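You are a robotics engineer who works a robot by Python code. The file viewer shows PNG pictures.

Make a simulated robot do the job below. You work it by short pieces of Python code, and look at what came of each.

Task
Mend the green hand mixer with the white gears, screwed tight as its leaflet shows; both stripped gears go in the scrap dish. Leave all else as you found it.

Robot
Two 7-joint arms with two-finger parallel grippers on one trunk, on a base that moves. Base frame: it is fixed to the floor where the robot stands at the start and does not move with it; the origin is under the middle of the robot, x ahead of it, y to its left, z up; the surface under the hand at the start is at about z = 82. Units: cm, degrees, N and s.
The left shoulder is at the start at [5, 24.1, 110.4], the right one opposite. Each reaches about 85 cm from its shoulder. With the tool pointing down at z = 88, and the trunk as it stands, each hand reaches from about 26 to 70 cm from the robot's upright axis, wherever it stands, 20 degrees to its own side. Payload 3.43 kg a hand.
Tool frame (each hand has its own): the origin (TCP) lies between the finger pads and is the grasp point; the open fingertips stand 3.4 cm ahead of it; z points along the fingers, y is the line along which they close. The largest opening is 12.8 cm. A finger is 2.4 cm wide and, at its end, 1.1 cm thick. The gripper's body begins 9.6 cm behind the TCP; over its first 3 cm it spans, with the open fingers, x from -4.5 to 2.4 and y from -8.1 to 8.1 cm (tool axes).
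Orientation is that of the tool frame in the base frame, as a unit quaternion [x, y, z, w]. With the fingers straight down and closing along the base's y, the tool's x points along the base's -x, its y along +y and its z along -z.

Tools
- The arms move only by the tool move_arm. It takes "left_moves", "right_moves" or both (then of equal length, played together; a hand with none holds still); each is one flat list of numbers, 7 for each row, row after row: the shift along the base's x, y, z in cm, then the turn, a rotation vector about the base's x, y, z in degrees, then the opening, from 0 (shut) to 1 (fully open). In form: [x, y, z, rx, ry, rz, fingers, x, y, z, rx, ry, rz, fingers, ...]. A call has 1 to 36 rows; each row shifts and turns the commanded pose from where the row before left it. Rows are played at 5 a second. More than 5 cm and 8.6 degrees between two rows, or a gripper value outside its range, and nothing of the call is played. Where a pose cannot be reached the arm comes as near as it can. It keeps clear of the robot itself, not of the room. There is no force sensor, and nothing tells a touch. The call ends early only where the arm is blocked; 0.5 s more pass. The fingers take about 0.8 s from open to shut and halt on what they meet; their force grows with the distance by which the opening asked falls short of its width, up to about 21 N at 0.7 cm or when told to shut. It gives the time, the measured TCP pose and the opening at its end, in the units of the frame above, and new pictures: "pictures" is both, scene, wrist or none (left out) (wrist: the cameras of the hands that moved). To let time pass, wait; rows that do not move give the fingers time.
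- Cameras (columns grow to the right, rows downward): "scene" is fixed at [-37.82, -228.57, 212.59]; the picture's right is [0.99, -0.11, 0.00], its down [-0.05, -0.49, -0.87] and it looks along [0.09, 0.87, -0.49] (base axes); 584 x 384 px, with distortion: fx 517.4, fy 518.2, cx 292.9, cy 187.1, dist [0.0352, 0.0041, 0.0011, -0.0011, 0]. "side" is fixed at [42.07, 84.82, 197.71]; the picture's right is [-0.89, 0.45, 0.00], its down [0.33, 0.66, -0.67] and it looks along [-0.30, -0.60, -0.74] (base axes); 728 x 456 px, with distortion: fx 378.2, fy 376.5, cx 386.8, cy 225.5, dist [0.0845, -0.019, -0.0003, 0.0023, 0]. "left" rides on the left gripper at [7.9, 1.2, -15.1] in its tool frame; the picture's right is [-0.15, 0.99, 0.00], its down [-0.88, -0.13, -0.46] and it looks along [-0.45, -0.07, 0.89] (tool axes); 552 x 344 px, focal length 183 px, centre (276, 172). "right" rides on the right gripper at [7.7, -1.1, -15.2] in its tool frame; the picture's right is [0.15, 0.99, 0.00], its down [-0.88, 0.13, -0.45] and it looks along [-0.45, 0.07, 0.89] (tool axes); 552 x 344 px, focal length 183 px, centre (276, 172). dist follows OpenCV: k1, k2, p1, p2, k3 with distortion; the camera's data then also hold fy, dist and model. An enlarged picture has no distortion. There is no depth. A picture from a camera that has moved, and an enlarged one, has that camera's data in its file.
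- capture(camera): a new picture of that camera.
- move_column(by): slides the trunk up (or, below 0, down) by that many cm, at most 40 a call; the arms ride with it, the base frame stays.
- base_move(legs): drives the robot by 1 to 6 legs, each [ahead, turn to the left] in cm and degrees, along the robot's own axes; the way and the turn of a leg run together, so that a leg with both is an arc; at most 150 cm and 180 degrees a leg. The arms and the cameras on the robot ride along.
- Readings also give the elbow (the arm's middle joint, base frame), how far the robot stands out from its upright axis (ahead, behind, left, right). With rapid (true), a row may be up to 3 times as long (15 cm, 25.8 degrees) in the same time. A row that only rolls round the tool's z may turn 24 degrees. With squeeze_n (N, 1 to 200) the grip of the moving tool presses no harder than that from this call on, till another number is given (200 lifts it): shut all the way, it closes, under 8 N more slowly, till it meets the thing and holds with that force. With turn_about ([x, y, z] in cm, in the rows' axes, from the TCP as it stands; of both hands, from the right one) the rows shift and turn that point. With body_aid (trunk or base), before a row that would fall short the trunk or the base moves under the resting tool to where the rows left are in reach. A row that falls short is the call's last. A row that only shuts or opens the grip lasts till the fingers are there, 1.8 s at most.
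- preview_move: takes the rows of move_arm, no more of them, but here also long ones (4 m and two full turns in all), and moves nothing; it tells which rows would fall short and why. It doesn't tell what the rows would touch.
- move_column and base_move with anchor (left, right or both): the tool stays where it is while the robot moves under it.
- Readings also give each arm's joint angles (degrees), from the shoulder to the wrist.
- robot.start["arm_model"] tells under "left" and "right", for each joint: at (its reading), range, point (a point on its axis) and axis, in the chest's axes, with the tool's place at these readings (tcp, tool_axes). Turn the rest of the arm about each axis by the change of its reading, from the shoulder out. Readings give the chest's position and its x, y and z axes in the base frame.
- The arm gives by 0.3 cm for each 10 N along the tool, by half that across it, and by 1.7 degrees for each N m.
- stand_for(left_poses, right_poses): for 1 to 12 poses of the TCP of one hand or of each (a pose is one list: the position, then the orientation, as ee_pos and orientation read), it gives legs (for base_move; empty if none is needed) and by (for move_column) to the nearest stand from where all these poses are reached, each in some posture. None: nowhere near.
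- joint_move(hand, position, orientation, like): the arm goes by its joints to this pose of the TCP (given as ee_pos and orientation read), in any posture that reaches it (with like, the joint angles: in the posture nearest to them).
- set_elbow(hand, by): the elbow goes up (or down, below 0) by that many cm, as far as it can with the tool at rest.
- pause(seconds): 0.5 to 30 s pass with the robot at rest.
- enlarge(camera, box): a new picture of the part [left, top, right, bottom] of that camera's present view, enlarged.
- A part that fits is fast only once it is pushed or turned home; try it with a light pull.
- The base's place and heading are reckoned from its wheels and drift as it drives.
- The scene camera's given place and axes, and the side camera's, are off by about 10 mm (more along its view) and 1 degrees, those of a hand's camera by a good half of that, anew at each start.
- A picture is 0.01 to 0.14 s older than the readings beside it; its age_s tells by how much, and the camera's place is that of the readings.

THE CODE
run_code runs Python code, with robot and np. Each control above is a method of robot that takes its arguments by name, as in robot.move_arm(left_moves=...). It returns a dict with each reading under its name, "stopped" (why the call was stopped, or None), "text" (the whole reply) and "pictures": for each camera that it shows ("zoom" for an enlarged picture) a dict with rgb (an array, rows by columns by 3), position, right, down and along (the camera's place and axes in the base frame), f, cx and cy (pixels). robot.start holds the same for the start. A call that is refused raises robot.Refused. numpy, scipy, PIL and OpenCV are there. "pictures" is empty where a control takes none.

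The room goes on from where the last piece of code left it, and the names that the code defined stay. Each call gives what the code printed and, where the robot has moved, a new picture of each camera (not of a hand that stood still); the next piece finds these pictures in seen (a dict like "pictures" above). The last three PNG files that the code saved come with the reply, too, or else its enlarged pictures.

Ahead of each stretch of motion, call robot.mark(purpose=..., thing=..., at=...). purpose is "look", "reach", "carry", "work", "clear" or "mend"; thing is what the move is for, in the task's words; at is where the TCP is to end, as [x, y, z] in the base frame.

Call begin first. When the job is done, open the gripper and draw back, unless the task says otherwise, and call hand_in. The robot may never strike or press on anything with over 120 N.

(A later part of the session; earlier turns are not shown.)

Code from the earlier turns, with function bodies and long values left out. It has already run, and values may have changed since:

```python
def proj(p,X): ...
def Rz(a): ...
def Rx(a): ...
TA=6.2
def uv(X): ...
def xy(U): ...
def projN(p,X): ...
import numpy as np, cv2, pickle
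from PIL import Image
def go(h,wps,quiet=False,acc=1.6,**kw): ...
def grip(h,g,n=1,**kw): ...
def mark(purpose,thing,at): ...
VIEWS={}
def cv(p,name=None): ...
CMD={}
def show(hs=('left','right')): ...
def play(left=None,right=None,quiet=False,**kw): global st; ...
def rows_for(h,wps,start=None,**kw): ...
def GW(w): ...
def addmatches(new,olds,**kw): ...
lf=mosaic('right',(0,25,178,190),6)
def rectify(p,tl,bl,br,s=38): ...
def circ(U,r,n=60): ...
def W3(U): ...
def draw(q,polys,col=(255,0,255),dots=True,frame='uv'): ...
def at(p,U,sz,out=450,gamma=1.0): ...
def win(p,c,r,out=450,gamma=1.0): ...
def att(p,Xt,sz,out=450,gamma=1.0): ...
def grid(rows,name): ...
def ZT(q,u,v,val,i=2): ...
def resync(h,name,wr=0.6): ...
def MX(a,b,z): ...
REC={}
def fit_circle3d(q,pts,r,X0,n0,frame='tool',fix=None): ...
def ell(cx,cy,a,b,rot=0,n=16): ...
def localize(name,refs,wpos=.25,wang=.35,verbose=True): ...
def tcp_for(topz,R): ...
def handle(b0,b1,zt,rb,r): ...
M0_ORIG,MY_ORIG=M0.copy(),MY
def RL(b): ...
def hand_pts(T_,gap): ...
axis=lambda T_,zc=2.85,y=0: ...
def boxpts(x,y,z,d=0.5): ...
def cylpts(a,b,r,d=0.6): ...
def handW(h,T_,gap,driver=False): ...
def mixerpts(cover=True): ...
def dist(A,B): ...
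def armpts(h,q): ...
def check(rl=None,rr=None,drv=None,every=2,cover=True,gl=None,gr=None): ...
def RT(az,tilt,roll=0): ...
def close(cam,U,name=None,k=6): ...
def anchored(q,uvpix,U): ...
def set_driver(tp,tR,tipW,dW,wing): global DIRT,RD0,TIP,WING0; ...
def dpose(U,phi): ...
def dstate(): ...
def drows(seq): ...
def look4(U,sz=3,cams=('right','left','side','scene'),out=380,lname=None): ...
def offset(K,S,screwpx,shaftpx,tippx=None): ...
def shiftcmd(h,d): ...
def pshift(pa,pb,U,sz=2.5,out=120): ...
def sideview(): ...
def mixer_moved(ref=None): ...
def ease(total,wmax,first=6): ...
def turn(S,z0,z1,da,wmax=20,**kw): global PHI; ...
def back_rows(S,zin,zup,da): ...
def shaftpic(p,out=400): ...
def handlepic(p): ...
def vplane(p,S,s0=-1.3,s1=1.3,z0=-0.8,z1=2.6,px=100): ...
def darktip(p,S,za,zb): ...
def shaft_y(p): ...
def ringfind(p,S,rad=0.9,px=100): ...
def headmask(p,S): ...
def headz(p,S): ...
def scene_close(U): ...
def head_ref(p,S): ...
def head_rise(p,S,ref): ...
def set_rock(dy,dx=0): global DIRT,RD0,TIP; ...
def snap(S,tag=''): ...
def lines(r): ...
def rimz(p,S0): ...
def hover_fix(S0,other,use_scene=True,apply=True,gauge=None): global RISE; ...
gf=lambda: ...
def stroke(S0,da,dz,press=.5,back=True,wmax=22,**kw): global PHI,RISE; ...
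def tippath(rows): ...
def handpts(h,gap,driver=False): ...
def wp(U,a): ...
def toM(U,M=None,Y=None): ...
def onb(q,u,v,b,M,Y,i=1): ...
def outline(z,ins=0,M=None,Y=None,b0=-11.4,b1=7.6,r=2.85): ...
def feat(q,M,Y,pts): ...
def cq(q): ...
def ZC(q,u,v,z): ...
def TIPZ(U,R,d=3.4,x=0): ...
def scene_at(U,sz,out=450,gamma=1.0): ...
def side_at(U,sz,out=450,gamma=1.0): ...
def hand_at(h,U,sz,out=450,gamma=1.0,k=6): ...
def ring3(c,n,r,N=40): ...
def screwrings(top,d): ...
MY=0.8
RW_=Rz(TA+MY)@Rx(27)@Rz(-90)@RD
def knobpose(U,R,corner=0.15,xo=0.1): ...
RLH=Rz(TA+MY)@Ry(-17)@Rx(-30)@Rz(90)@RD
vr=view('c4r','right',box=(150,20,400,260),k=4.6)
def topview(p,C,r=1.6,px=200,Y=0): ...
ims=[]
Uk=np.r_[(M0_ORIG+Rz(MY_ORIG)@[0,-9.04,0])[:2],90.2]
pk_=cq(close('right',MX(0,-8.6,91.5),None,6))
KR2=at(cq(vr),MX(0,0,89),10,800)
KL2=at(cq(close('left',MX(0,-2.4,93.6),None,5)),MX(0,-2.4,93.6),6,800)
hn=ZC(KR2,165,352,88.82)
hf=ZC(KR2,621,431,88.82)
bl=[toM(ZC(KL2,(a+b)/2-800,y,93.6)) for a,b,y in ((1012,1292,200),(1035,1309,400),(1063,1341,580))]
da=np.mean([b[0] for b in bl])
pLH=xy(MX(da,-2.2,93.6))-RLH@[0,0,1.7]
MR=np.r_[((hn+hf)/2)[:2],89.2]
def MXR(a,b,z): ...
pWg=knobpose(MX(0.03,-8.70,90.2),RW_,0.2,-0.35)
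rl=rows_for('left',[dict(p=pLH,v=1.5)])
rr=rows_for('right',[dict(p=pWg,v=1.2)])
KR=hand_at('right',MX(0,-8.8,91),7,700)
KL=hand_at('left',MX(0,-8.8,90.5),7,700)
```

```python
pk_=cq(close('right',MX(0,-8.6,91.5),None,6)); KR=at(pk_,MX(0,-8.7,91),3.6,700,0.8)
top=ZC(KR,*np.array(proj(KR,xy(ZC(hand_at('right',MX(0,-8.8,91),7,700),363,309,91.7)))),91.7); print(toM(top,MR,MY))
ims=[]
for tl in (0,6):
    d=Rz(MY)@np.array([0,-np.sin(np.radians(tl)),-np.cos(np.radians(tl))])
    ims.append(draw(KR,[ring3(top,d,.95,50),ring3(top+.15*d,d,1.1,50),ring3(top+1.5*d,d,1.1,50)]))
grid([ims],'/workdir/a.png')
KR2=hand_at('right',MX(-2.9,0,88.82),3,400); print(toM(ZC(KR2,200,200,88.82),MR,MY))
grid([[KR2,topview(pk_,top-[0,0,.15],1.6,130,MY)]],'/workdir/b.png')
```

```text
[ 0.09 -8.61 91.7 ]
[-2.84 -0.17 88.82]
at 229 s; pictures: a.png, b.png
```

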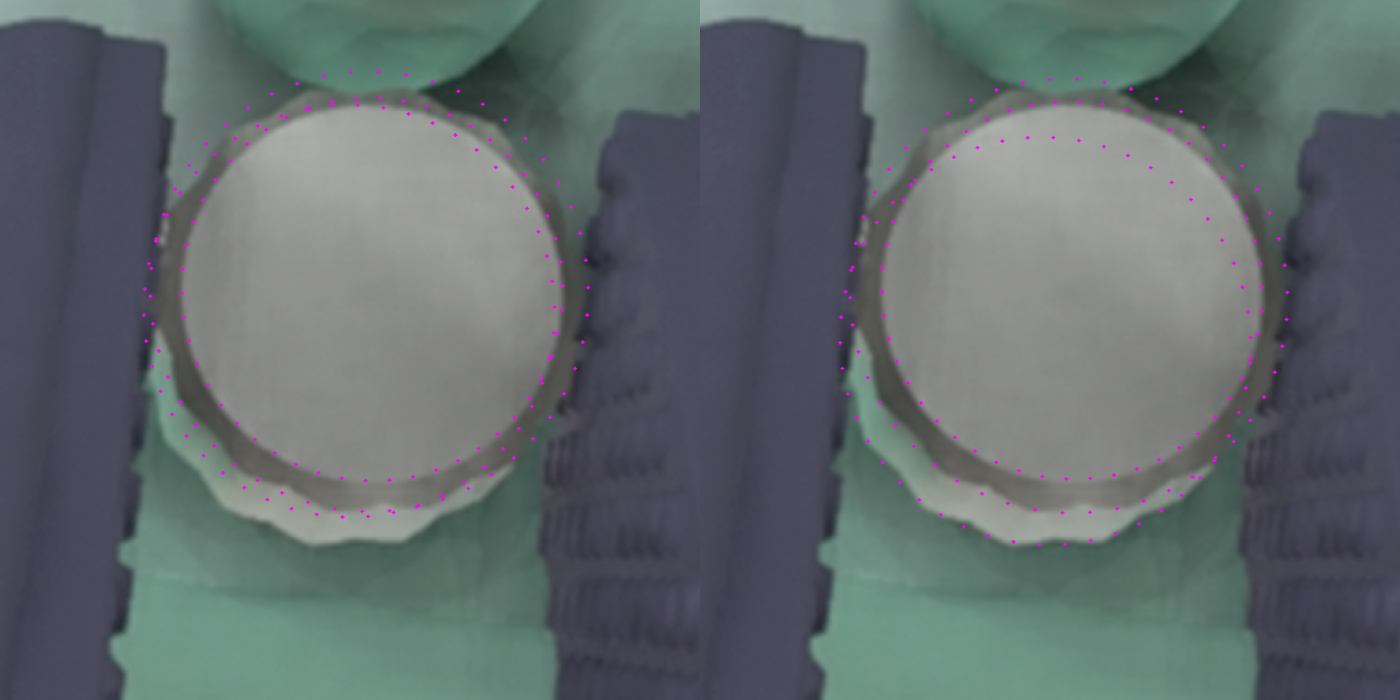

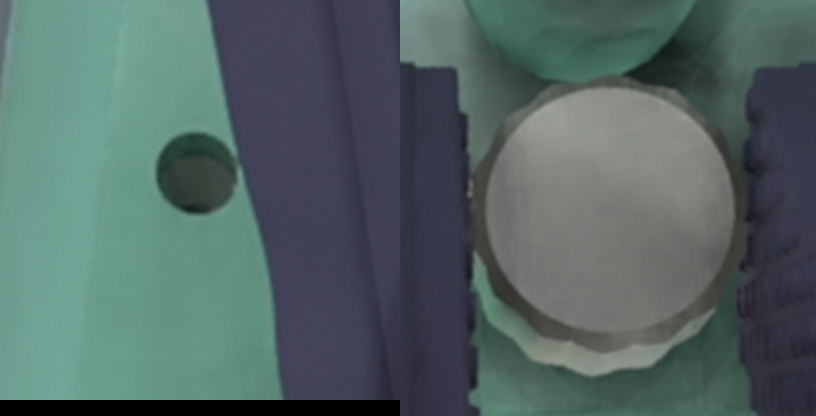

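```python
def rigid(h,frm,to,dR):
    """pose of the hand after the held point frm goes to `to` and the hand turns by dR"""
    p,R=CMD[h]; return xy(to)+dR@(p-xy(frm)),dR@R
Bm=Rz(TA+MY); dR=Rz(3)@Bm@Rx(6)@Bm.T
p,R=CMD['right']; p1,R1=rigid('right',top,MXR(0.02,-9.02,91.92),dR)
mark('mend','switch of the green mixer, back into its pocket',p1-[0,0,1.55])
SC0=scene_at(MX(0,-9,90),7,500)
go('right',[dict(p=p+[0,0,.22],v=.4,b=.05),dict(p=p1,R=R1,v=.4,w=2.5,b=.05),dict(p=p1-[0,0,.72],v=.3)])
topT=R1.T@(xy(MXR(0.02,-9.02,91.92))-p1)
SC1=scene_at(MX(0,-9,90),7,500)
pk_=cq(close('right',MX(0,-9,91),None,6)); q=att(pk_,topT,3.6,500,.8); q0=att(KR,topT,3.6,500,.8) if False else None
grid([[SC0,SC1],[{'rgb':cv2.resize(KR['rgb'],(500,500))},draw(q,[ring3(topT,R1.T@[0,0,1],.95,50)],frame='tool')]],'/workdir/a.png')
```

```text
right cmd [ 46.6  -13.44  93.24] read-cmd [0.08 0.17 0.33] [-0.02 -0.21 -0.16] gap 2.21 q [88, 52, -105, 67, -51, 64, -80] elb [ 21. -37. 121.]
t 231.0 chest [-14.37   3.76 122.91]
at 231 s; pictures: scene, right, side, a.png
```

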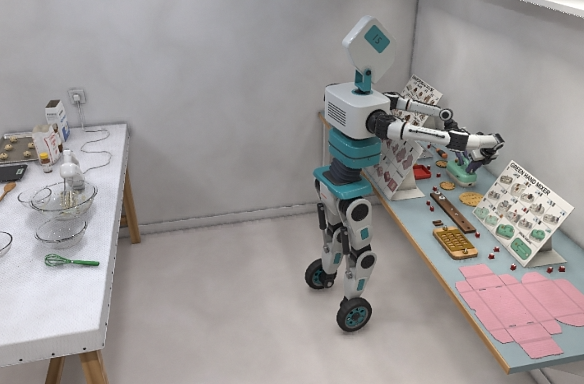

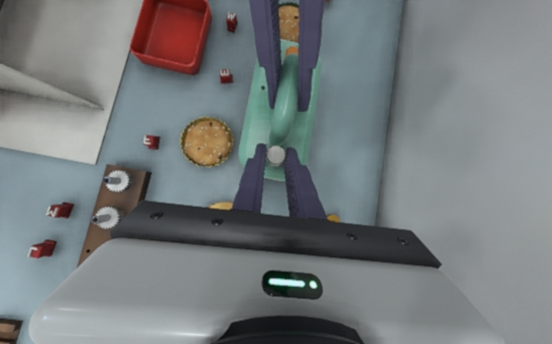

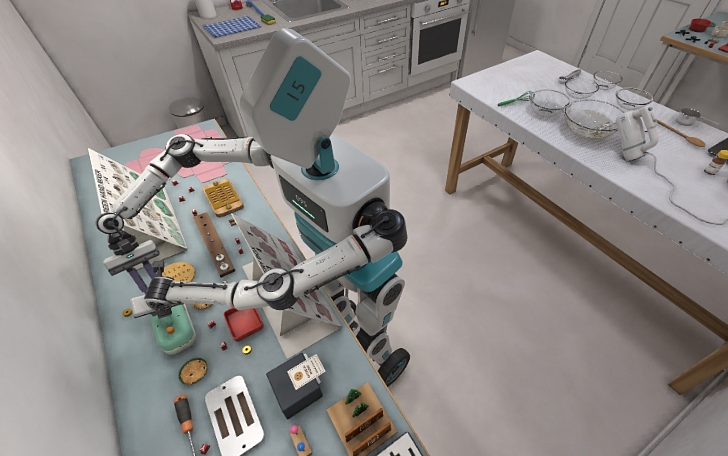

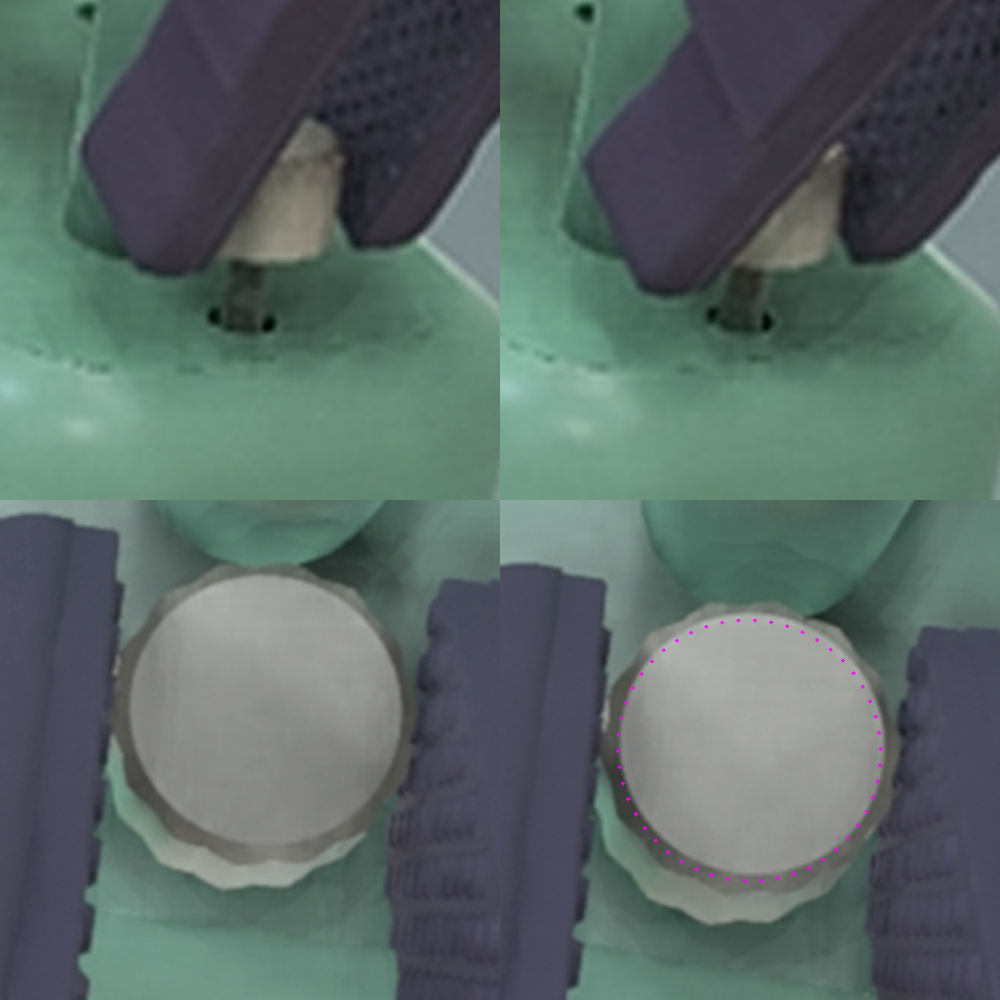

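```python
play(right=[[0,0,.25,0,0,0,0],[0,0,.25,0,0,0,0]])
print({k_:(v_['rgb'].shape if isinstance(v_,dict) and 'rgb' in v_ else getattr(v_,'shape',type(v_))) for k_,v_ in REC.items()})
def leaf(s,t): return np.array([35.7+15.4*t,-35.5-41.5*s,82.2+26.4*t])
for nm,U in (('p1',leaf(.1,.75)),('p5',leaf(.9,.72))):
    best=[]
    for n_,v_ in list(VIEWS.items())+[('lf',lf)]:
        try: c=cv(v_)
        except Exception: continue
        a,b=proj(c,xy(U)); H_,W_=v_['rgb'].shape[:2]; d=(xy(U)-c['position'])@c['along']
        if 0<a<W_ and 0<b<H_ and d>0: best.append((round(float(c['f']/d),1),n_))
    print(nm,sorted(best)[::-1][:6])
im=list(REC.values())[0]; im=im['rgb'] if isinstance(im,dict) else im
Image.fromarray(im).save('/workdir/a.png')
```

```text
right cmd [ 46.6  -13.44  93.74] read-cmd [-0.08  0.07  0.01] [-0.43 -0.25 -0.26] gap 2.13 q [88, 53, -105, 68, -51, 64, -79] elb [ 21. -37. 121.]
t 231.6 chest [-14.33   3.75 122.88] 
{'white_home': <class 'tuple'>}
p1 [(28.5, 'lf'), (26.6, 'R14'), (21.7, 'R1'), (19.8, 'R12'), (16.0, 'S2'), (14.2, 'L9')]
p5 [(13.9, 'S2'), (10.6, 'L9'), (8.8, 'L8'), (8.8, 'L7'), (8.8, 'L11'), (8.4, 'L10')]
Traceback (most recent call last):
  File "code119", line 13, in <module>
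    Image.fromarray(im).save('/workdir/a.png')
    ~~~~~~~~~~~~~~~^^^^
AttributeError: 'tuple' object has no attribute '__array_interface__'
at 232 s; pictures: scene, side
```

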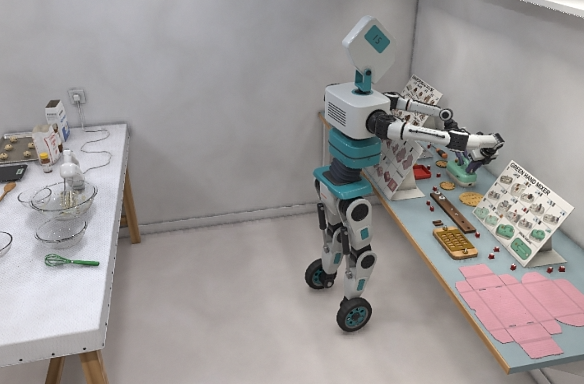

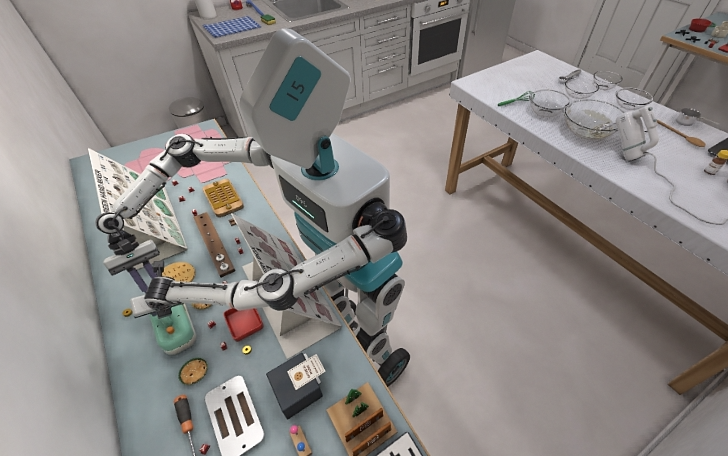

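```python
def leafview(p,s0,s1,t0,t1,px=60):
    ss=np.arange(s0,s1,1/41.5/px); ts=np.arange(t1,t0,-1/30.6/px); S_,T_=np.meshgrid(ss,ts)
    X=np.stack([35.7+15.4*T_,-35.5-41.5*S_,82.2+26.4*T_],-1); a,b=projN(cv(p),W3(X))
    return {'rgb':cv2.remap(p['rgb'],(a-.5).astype(np.float32),(b-.5).astype(np.float32),cv2.INTER_CUBIC)}
grid([[leafview(lf,0,.25,.58,.9,70),leafview(VIEWS['R14'],0,.25,.58,.9,70)],[leafview(VIEWS['S2'],.75,1.0,.55,.9,70),leafview(lf,.4,.65,.55,.9,70)]],'/workdir/a.png')
SC2=scene_at(MX(0,-9,90),5,700)
vert=[np.linspace(MX(0,-9.04,88.82),MX(0,-9.04,92),12)]
pk_=cq(close('right',MX(0,-9,91),None,6)); q=att(pk_,topT,3.6,700,.8); KR=q
grid([[draw(SC2,vert),q]],'/workdir/b.png')
```

```text
at 232 s; pictures: a.png, b.png
```

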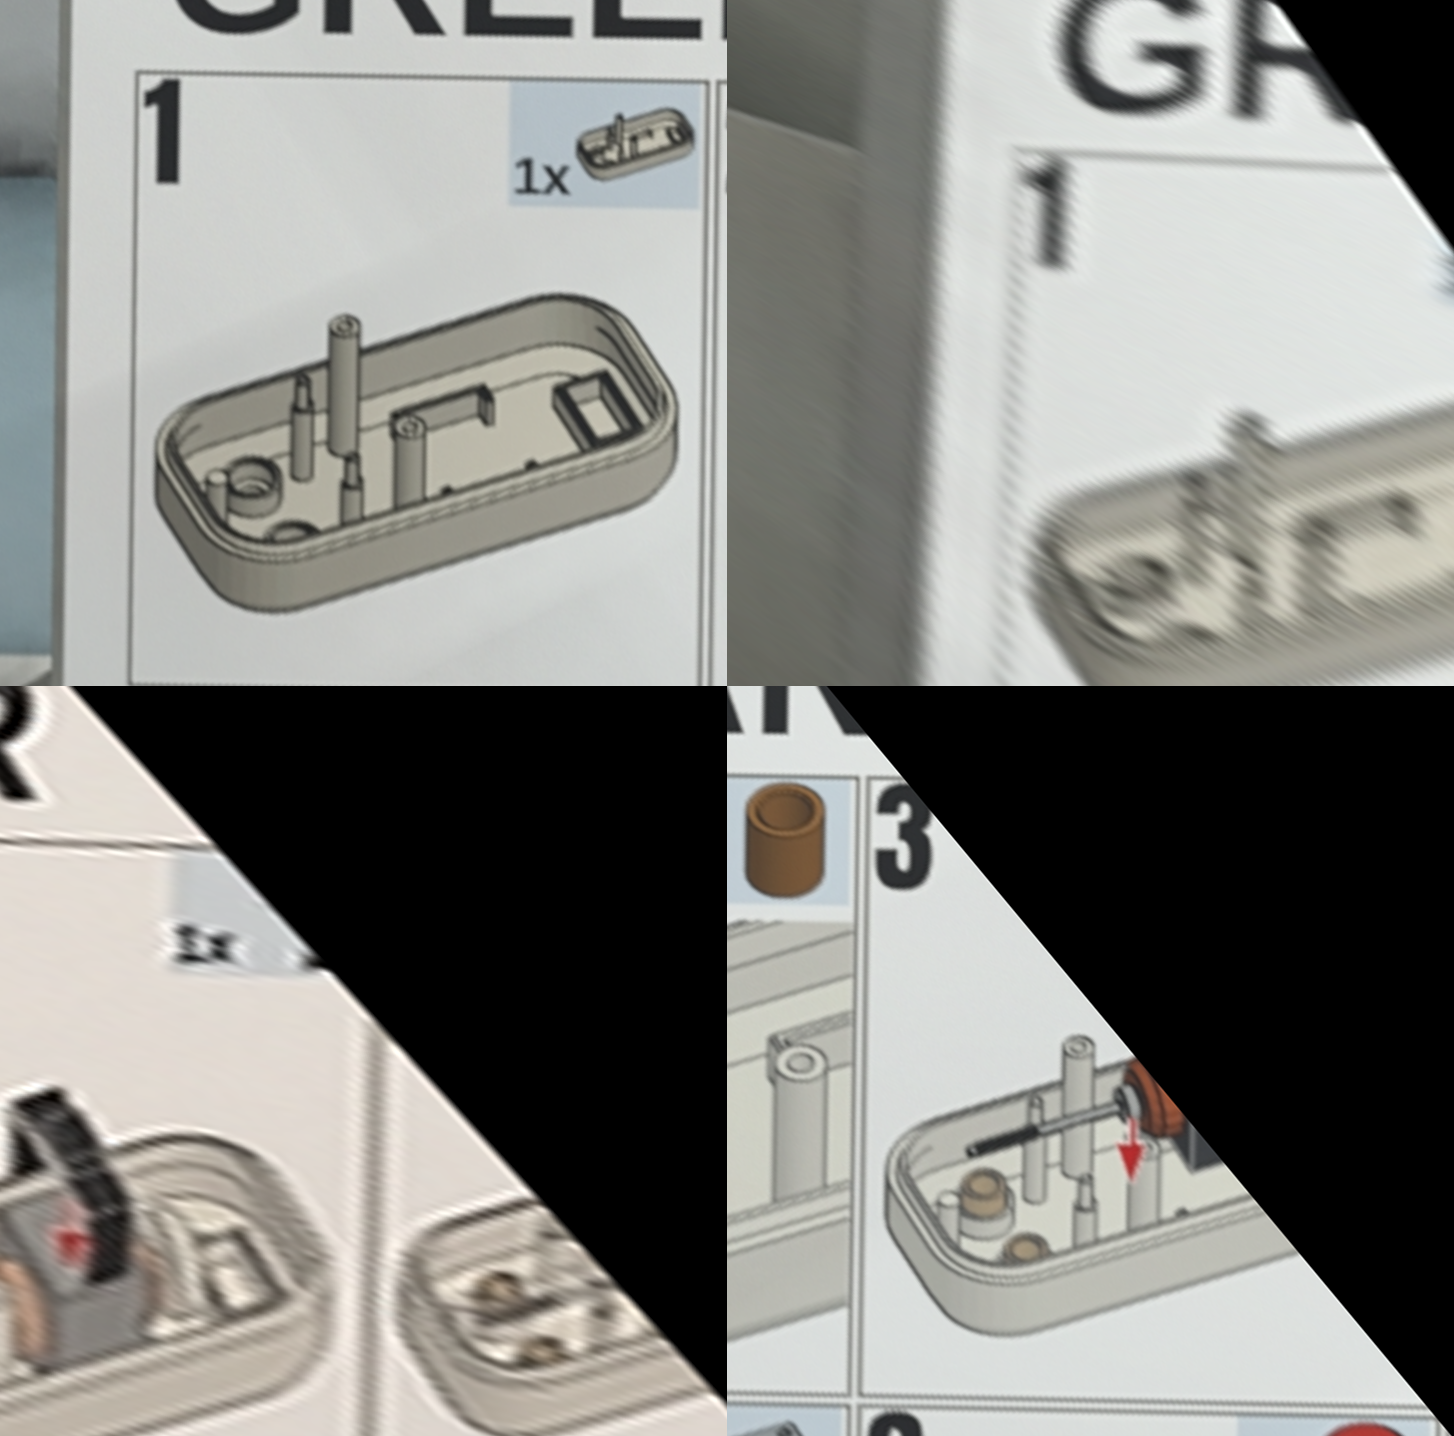

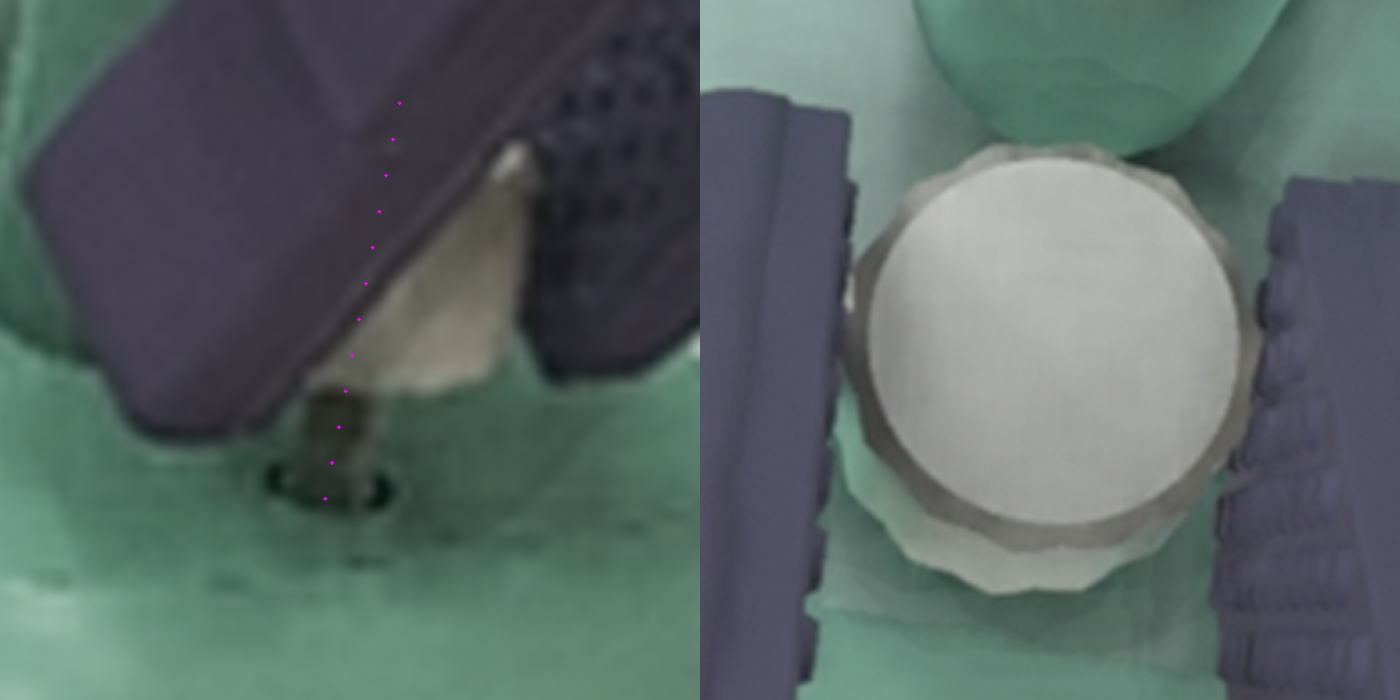

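```python
pk_=cq(close('right',MX(0,-9,91),None,6)); KR=at(pk_,MX(0,-9.0,91),3.6,700,0.8)
g=KR['rgb'].astype(float).mean(2)
cs=cv2.HoughCircles(cv2.GaussianBlur(g,(0,0),2).astype(np.uint8),cv2.HOUGH_GRADIENT_ALT,1,5,param1=30,param2=.8,minRadius=170,maxRadius=200); print(cs)
top=ZC(KR,*(cs[0,0,:2]+.5),91.7); print(toM(top,MR,MY))
ims=[]
for tl,ta in ((0,0),(2.5,0),(2.5,1.5)):
    d=Rz(MY)@np.array([-np.sin(np.radians(ta)),-np.sin(np.radians(tl)),-1]); d/=np.linalg.norm(d)
    ims.append(draw(KR,[ring3(top,d,.95,50),ring3(top+.15*d,d,1.1,50),ring3(top+1.5*d,d,1.1,50)]))
KR2=hand_at('right',MX(-2.9,0,88.82),3,400); 
grid([ims[:2],[ims[2],KR2]],'/workdir/a.png')
```

```text
[[[365.   293.   189.84]]]
[ 0.05 -9.   91.7 ]
at 232 s; pictures: a.png
```

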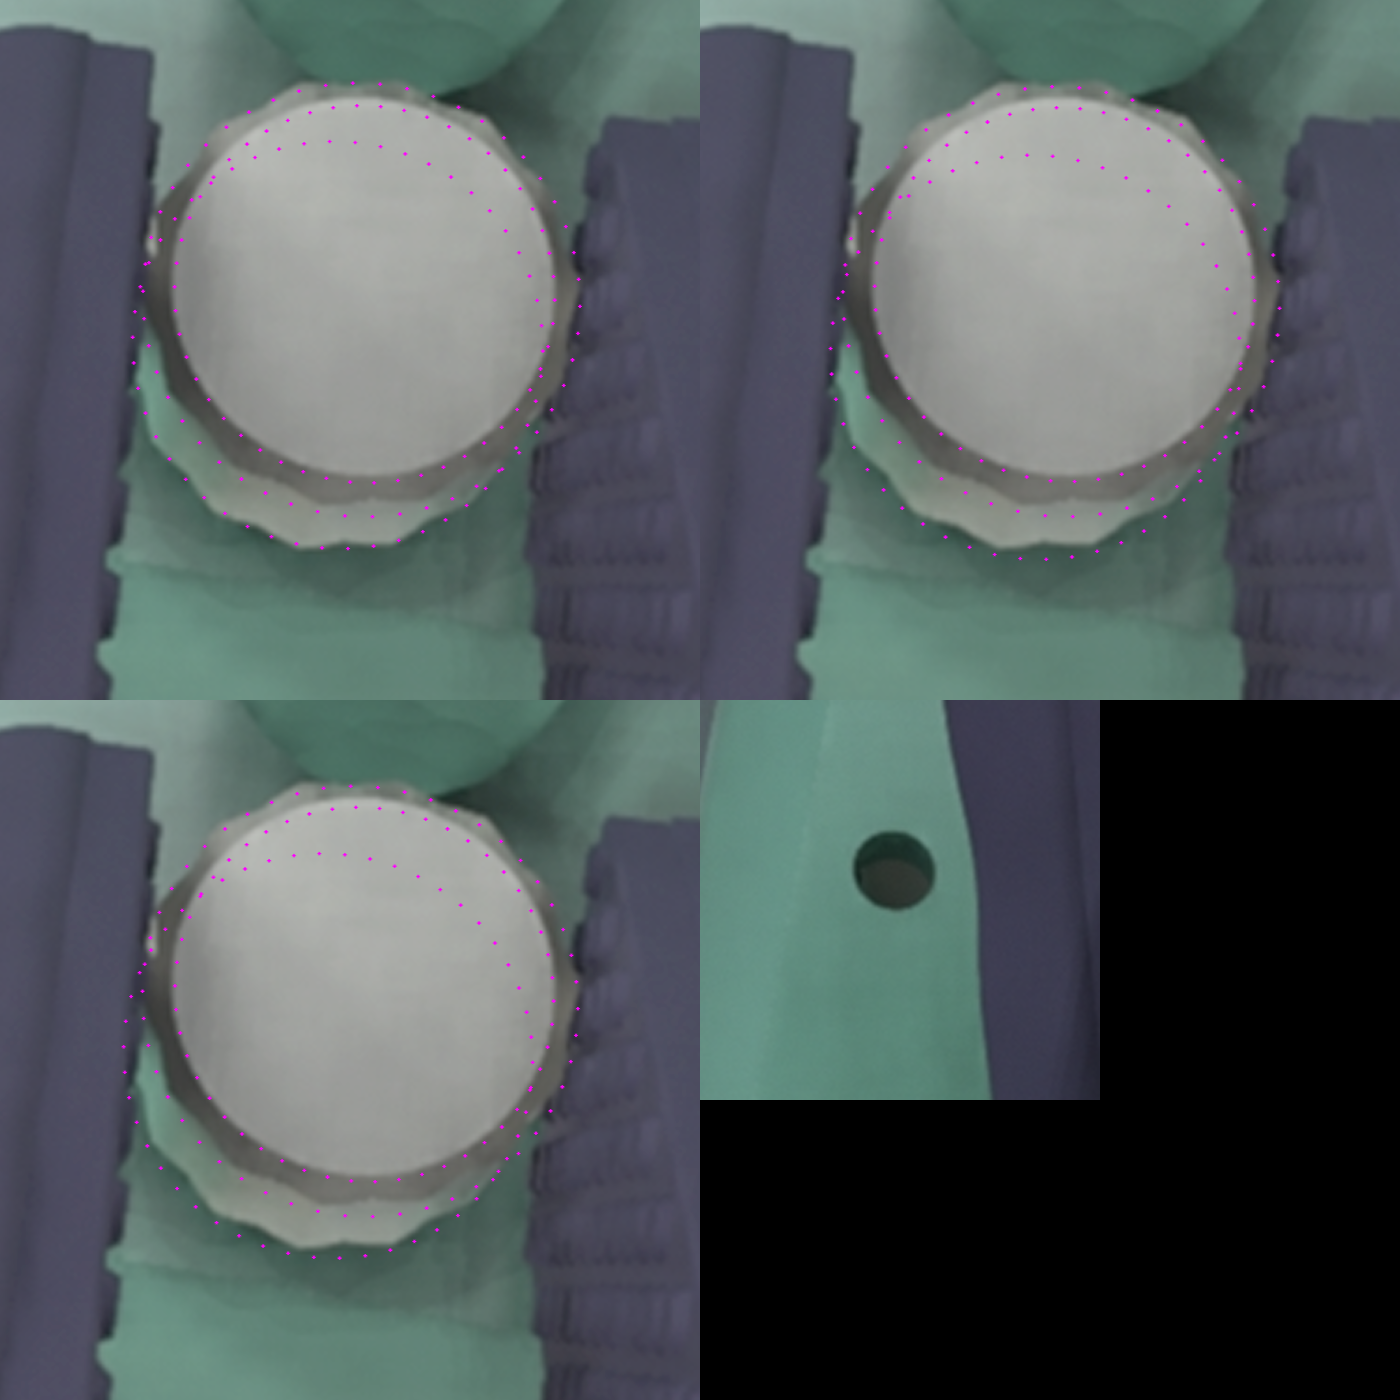

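```python
top=ZC(KR,364,286.5,91.7); print(toM(top,MR,MY))
dR=Bm@Rx(2.3)@Bm.T
p,R=CMD['right']; p1,R1=rigid('right',top,MXR(0.02,-9.0,92.0),dR)
go('right',[dict(p=p+[0,0,.3],v=.4,b=.02),dict(p=p1,R=R1,v=.4,w=1.5,b=.02)],quiet=True)
topT=R1.T@(xy(MXR(0.02,-9.0,92.0))-p1)
pk_=cq(close('right',MX(0,-9,91),None,6)); KR=att(pk_,topT,3.6,700,.8); dT=R1.T@[0,0,-1]
SC1=scene_at(MX(0,-9,90),5,700)
grid([[draw(KR,[ring3(topT,dT,.95,50),ring3(topT+.15*dT,dT,1.1,50),ring3(topT+1.5*dT,dT,1.1,50)],frame='tool'),draw(SC1,vert)]],'/workdir/a.png'); show(('right',))
```

```text
[ 0.03 -8.97 91.7 ]
right cmd [ 46.58 -13.55  93.97] read-cmd [-0.03  0.08 -0.06] [-0.11 -0.08 -0.27] gap 2.13 q [87, 53, -105, 67, -48, 64, -82] elb [ 20. -38. 122.]
t 232.6 chest [-14.28   3.74 123.1 ]
at 233 s; pictures: scene, side, a.png
```

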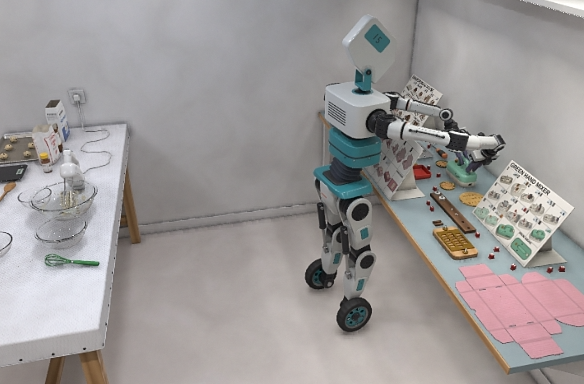

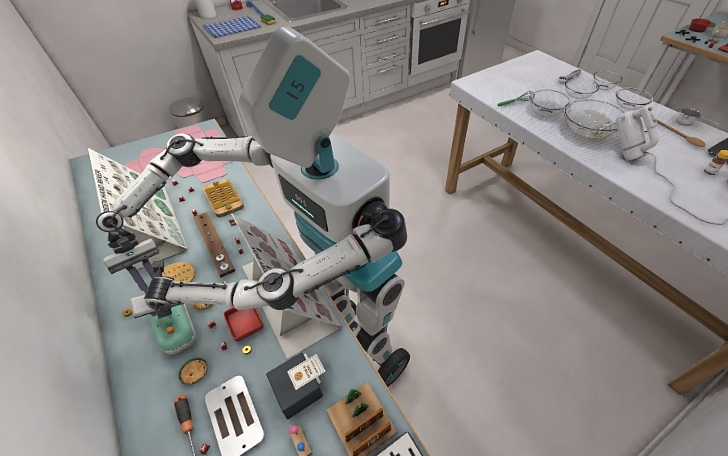

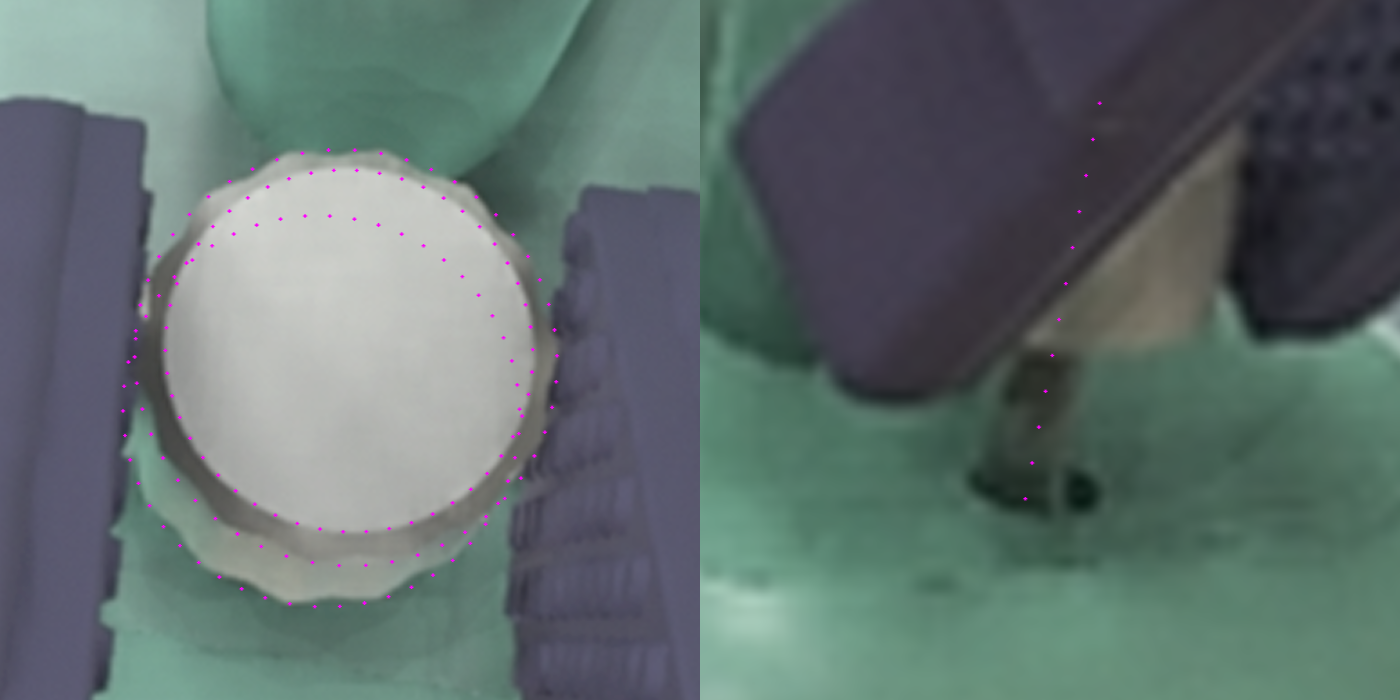

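```python
p,R=CMD['right']; d=Bm@[0.04,-0.04,0]
go('right',[dict(p=p+d-[0,0,.1],v=.3,b=.02),dict(p=p+d-[0,0,.62],v=.2)])
pk_=cq(close('right',MX(0,-9,91),None,6)); KR=att(pk_,topT,3.6,700,.8)
SC1=scene_at(MX(0,-9,90),5,700)
grid([[draw(KR,[ring3(topT,dT,.95,50),ring3(topT+.15*dT,dT,1.1,50),ring3(topT+1.5*dT,dT,1.1,50)],frame='tool'),draw(SC1,vert)]],'/workdir/a.png')
```

```text
right cmd [ 46.63 -13.59  93.35] read-cmd [0.04 0.06 0.  ] [-0.11  0.08 -0.22] gap 2.13 q [86, 53, -104, 66, -48, 64, -83] elb [ 21. -38. 121.]
t 233.4 chest [-14.28   3.75 123.1 ]
at 233 s; pictures: scene, right, side, a.png
```

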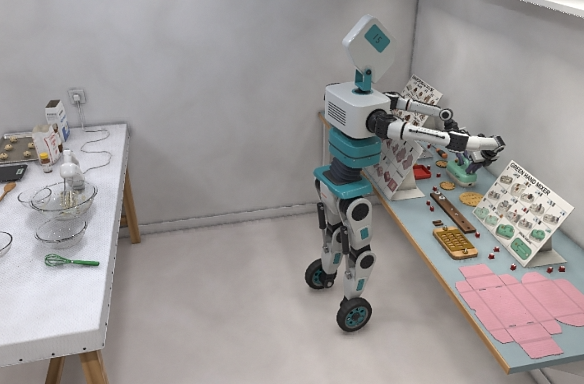

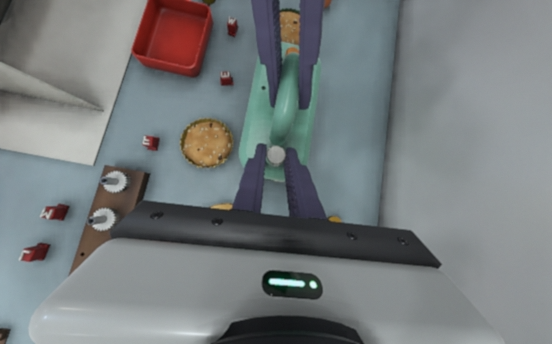

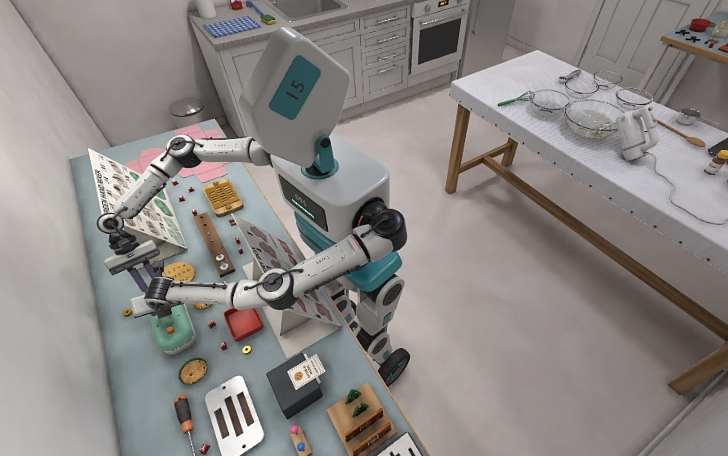

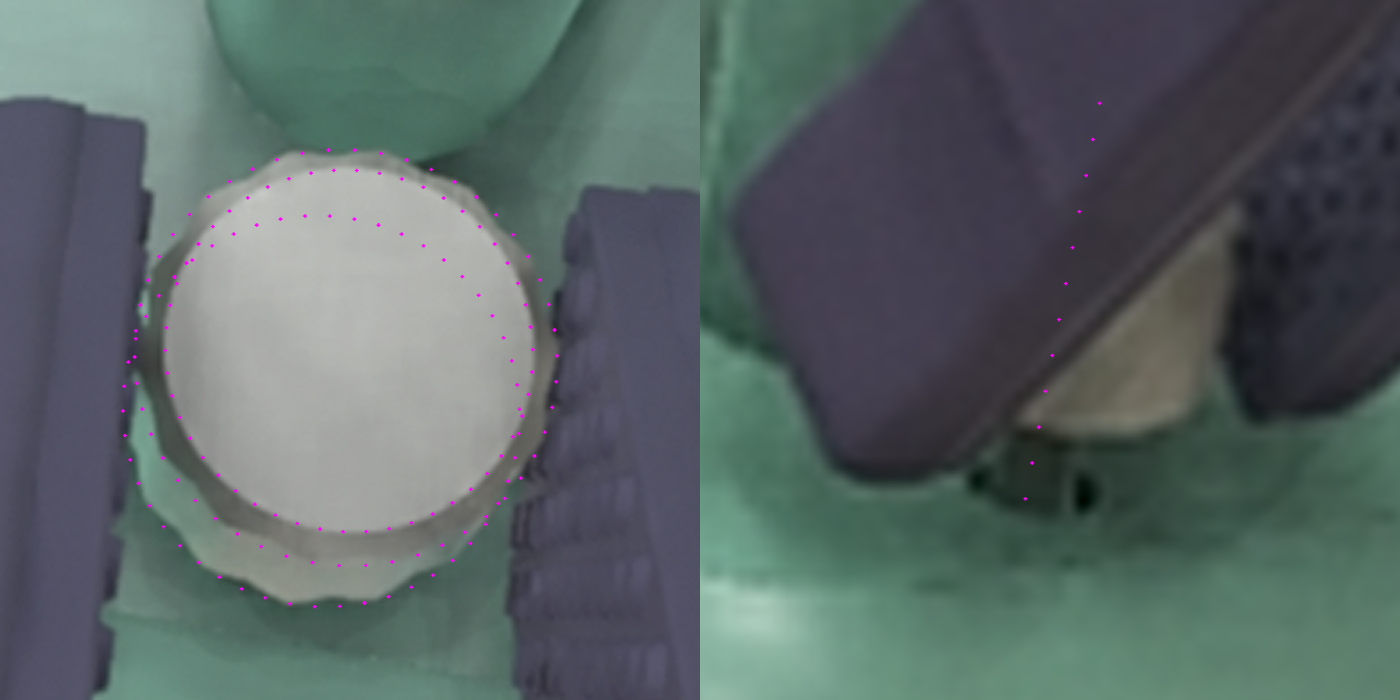

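```python
p,R=CMD['right']; KNOB_W=dict(p=p.copy(),R=R.copy(),topT=topT.copy())
mark('work','white knob of the green mixer, pulled off',p+[0,0,1.9])
play(left=[[0,0,-.2,0,0,0,0],[0,0,-.2,0,0,0,0]],right=[[0,0,0,0,0,0,0]]*2,squeeze_n=200,quiet=True)
go('right',[dict(p=p+[0,0,.8],v=.5,b=.05),dict(p=p+[0,0,1.75],v=.25)],quiet=True); show()
pk_=cq(close('right',MX(0,-9,93),None,6)); KR=att(pk_,topT,3.6,600,.8)
grid([[draw(KR,[ring3(topT,dT,.95,50)],frame='tool'),scene_at(MX(0,-9,90.5),7,600)],[scene_at(MX(0,-5,87),19,600),hand_at('left',MX(0,-8.8,91.5),7,600)]],'/workdir/a.png')
```

```text
left cmd [46.18 -4.23 94.36] read-cmd [0.01 0.04 0.49] [-0.27 -0.16  0.05] gap 1.92 q [79, -14, -88, 38, 95, -53, 121] elb [ 16.  26. 117.]
right cmd [ 46.63 -13.59  95.1 ] read-cmd [-0.15  0.03 -0.1 ] [-0.11 -0.28 -0.16] gap 2.14 q [88, 54, -104, 67, -49, 65, -81] elb [ 20. -37. 122.]
t 236.4 chest [-14.41   3.81 123.13]
at 236 s; pictures: scene, right, side, a.png
```

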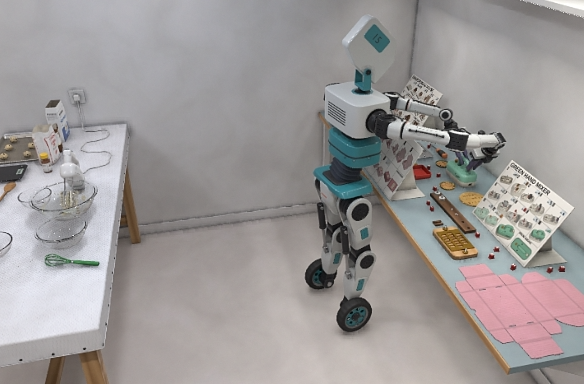

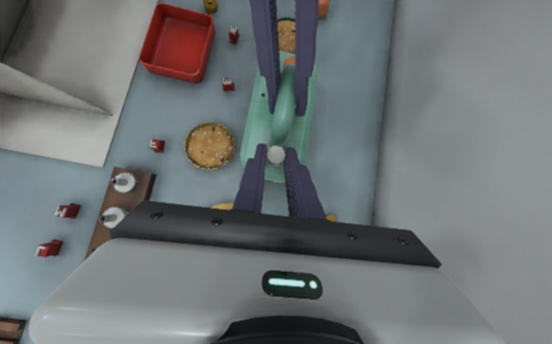

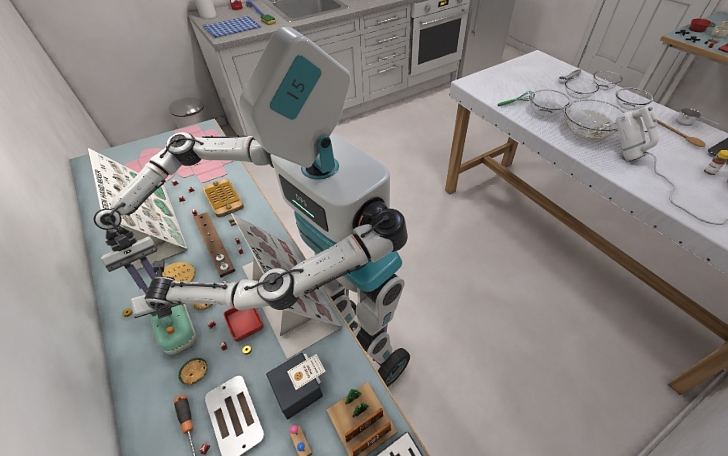

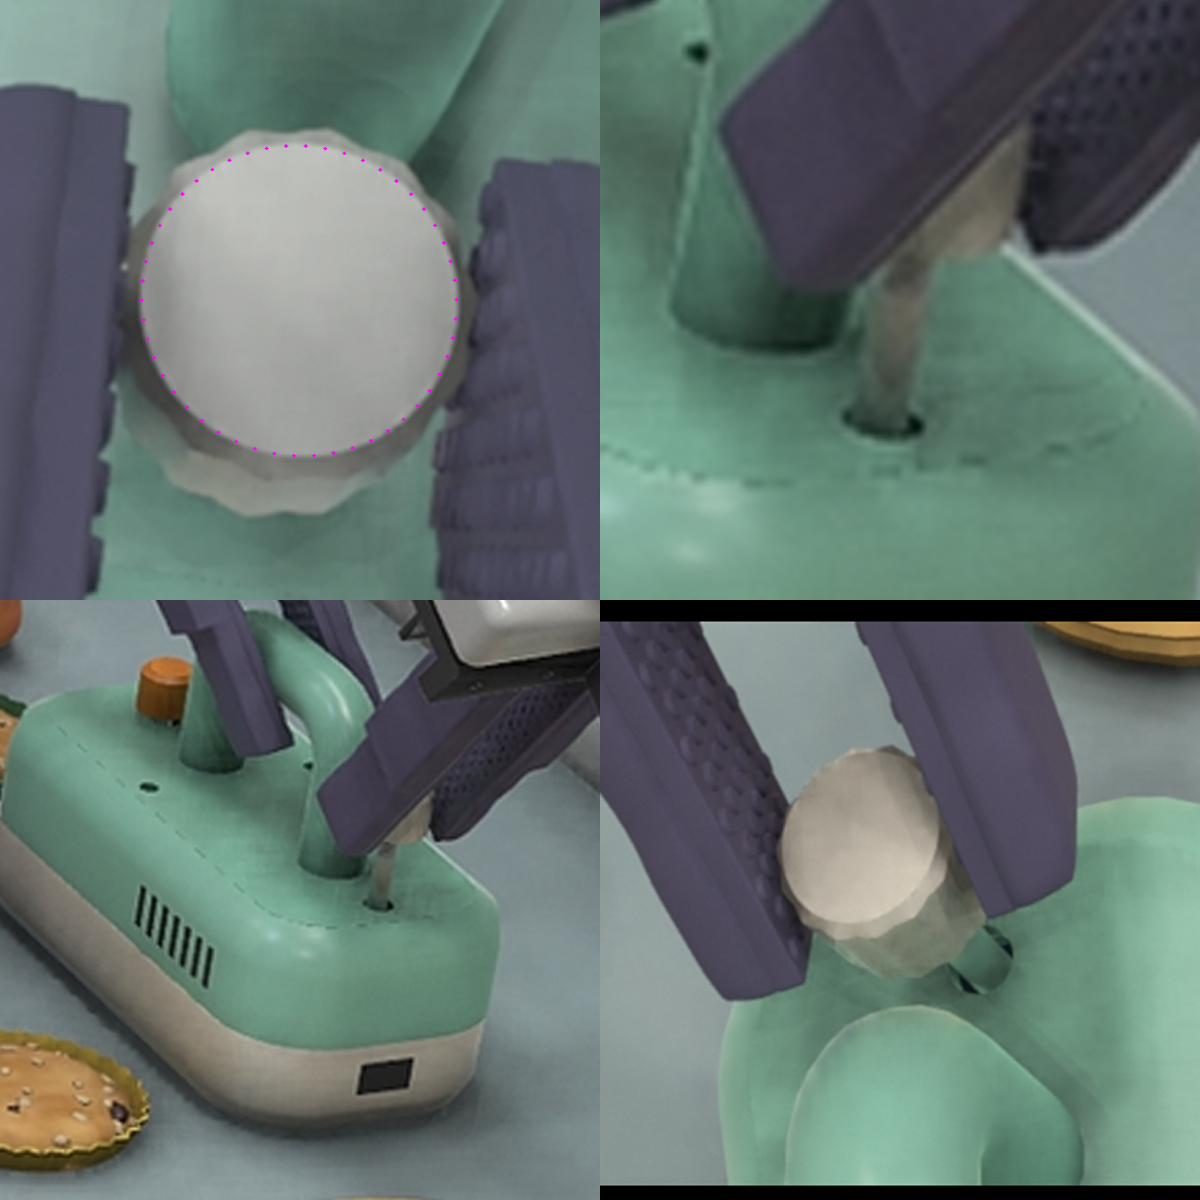

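```python
p,R=CMD['right']
go('right',[dict(p=p+[0,0,1.6],v=.3)],quiet=True); show()
pk_=cq(close('right',MX(0,-9,94.5),None,6)); KR=att(pk_,topT,3.6,600,.8)
grid([[draw(KR,[ring3(topT,dT,.95,50)],frame='tool'),scene_at(MX(0,-9,91.5),8,600)],[scene_at(MX(0,-5,87),19,600),hand_at('left',MX(0,-8.8,92),7,600)]],'/workdir/a.png')
```

```text
left cmd [46.18 -4.23 94.36] read-cmd [-0.07  0.07  0.63] [-0.38 -0.42  0.02] gap 1.91 q [79, -14, -88, 38, 95, -53, 121] elb [ 16.  25. 117.]
right cmd [ 46.63 -13.59  96.7 ] read-cmd [-0.01  0.04 -0.15] [-0.11 -0.13 -0.12] gap 2.14 q [90, 54, -104, 68, -49, 66, -80] elb [ 20. -38. 123.]
t 237.9 chest [-14.41   3.79 123.14]
at 238 s; pictures: scene, right, side, a.png
```

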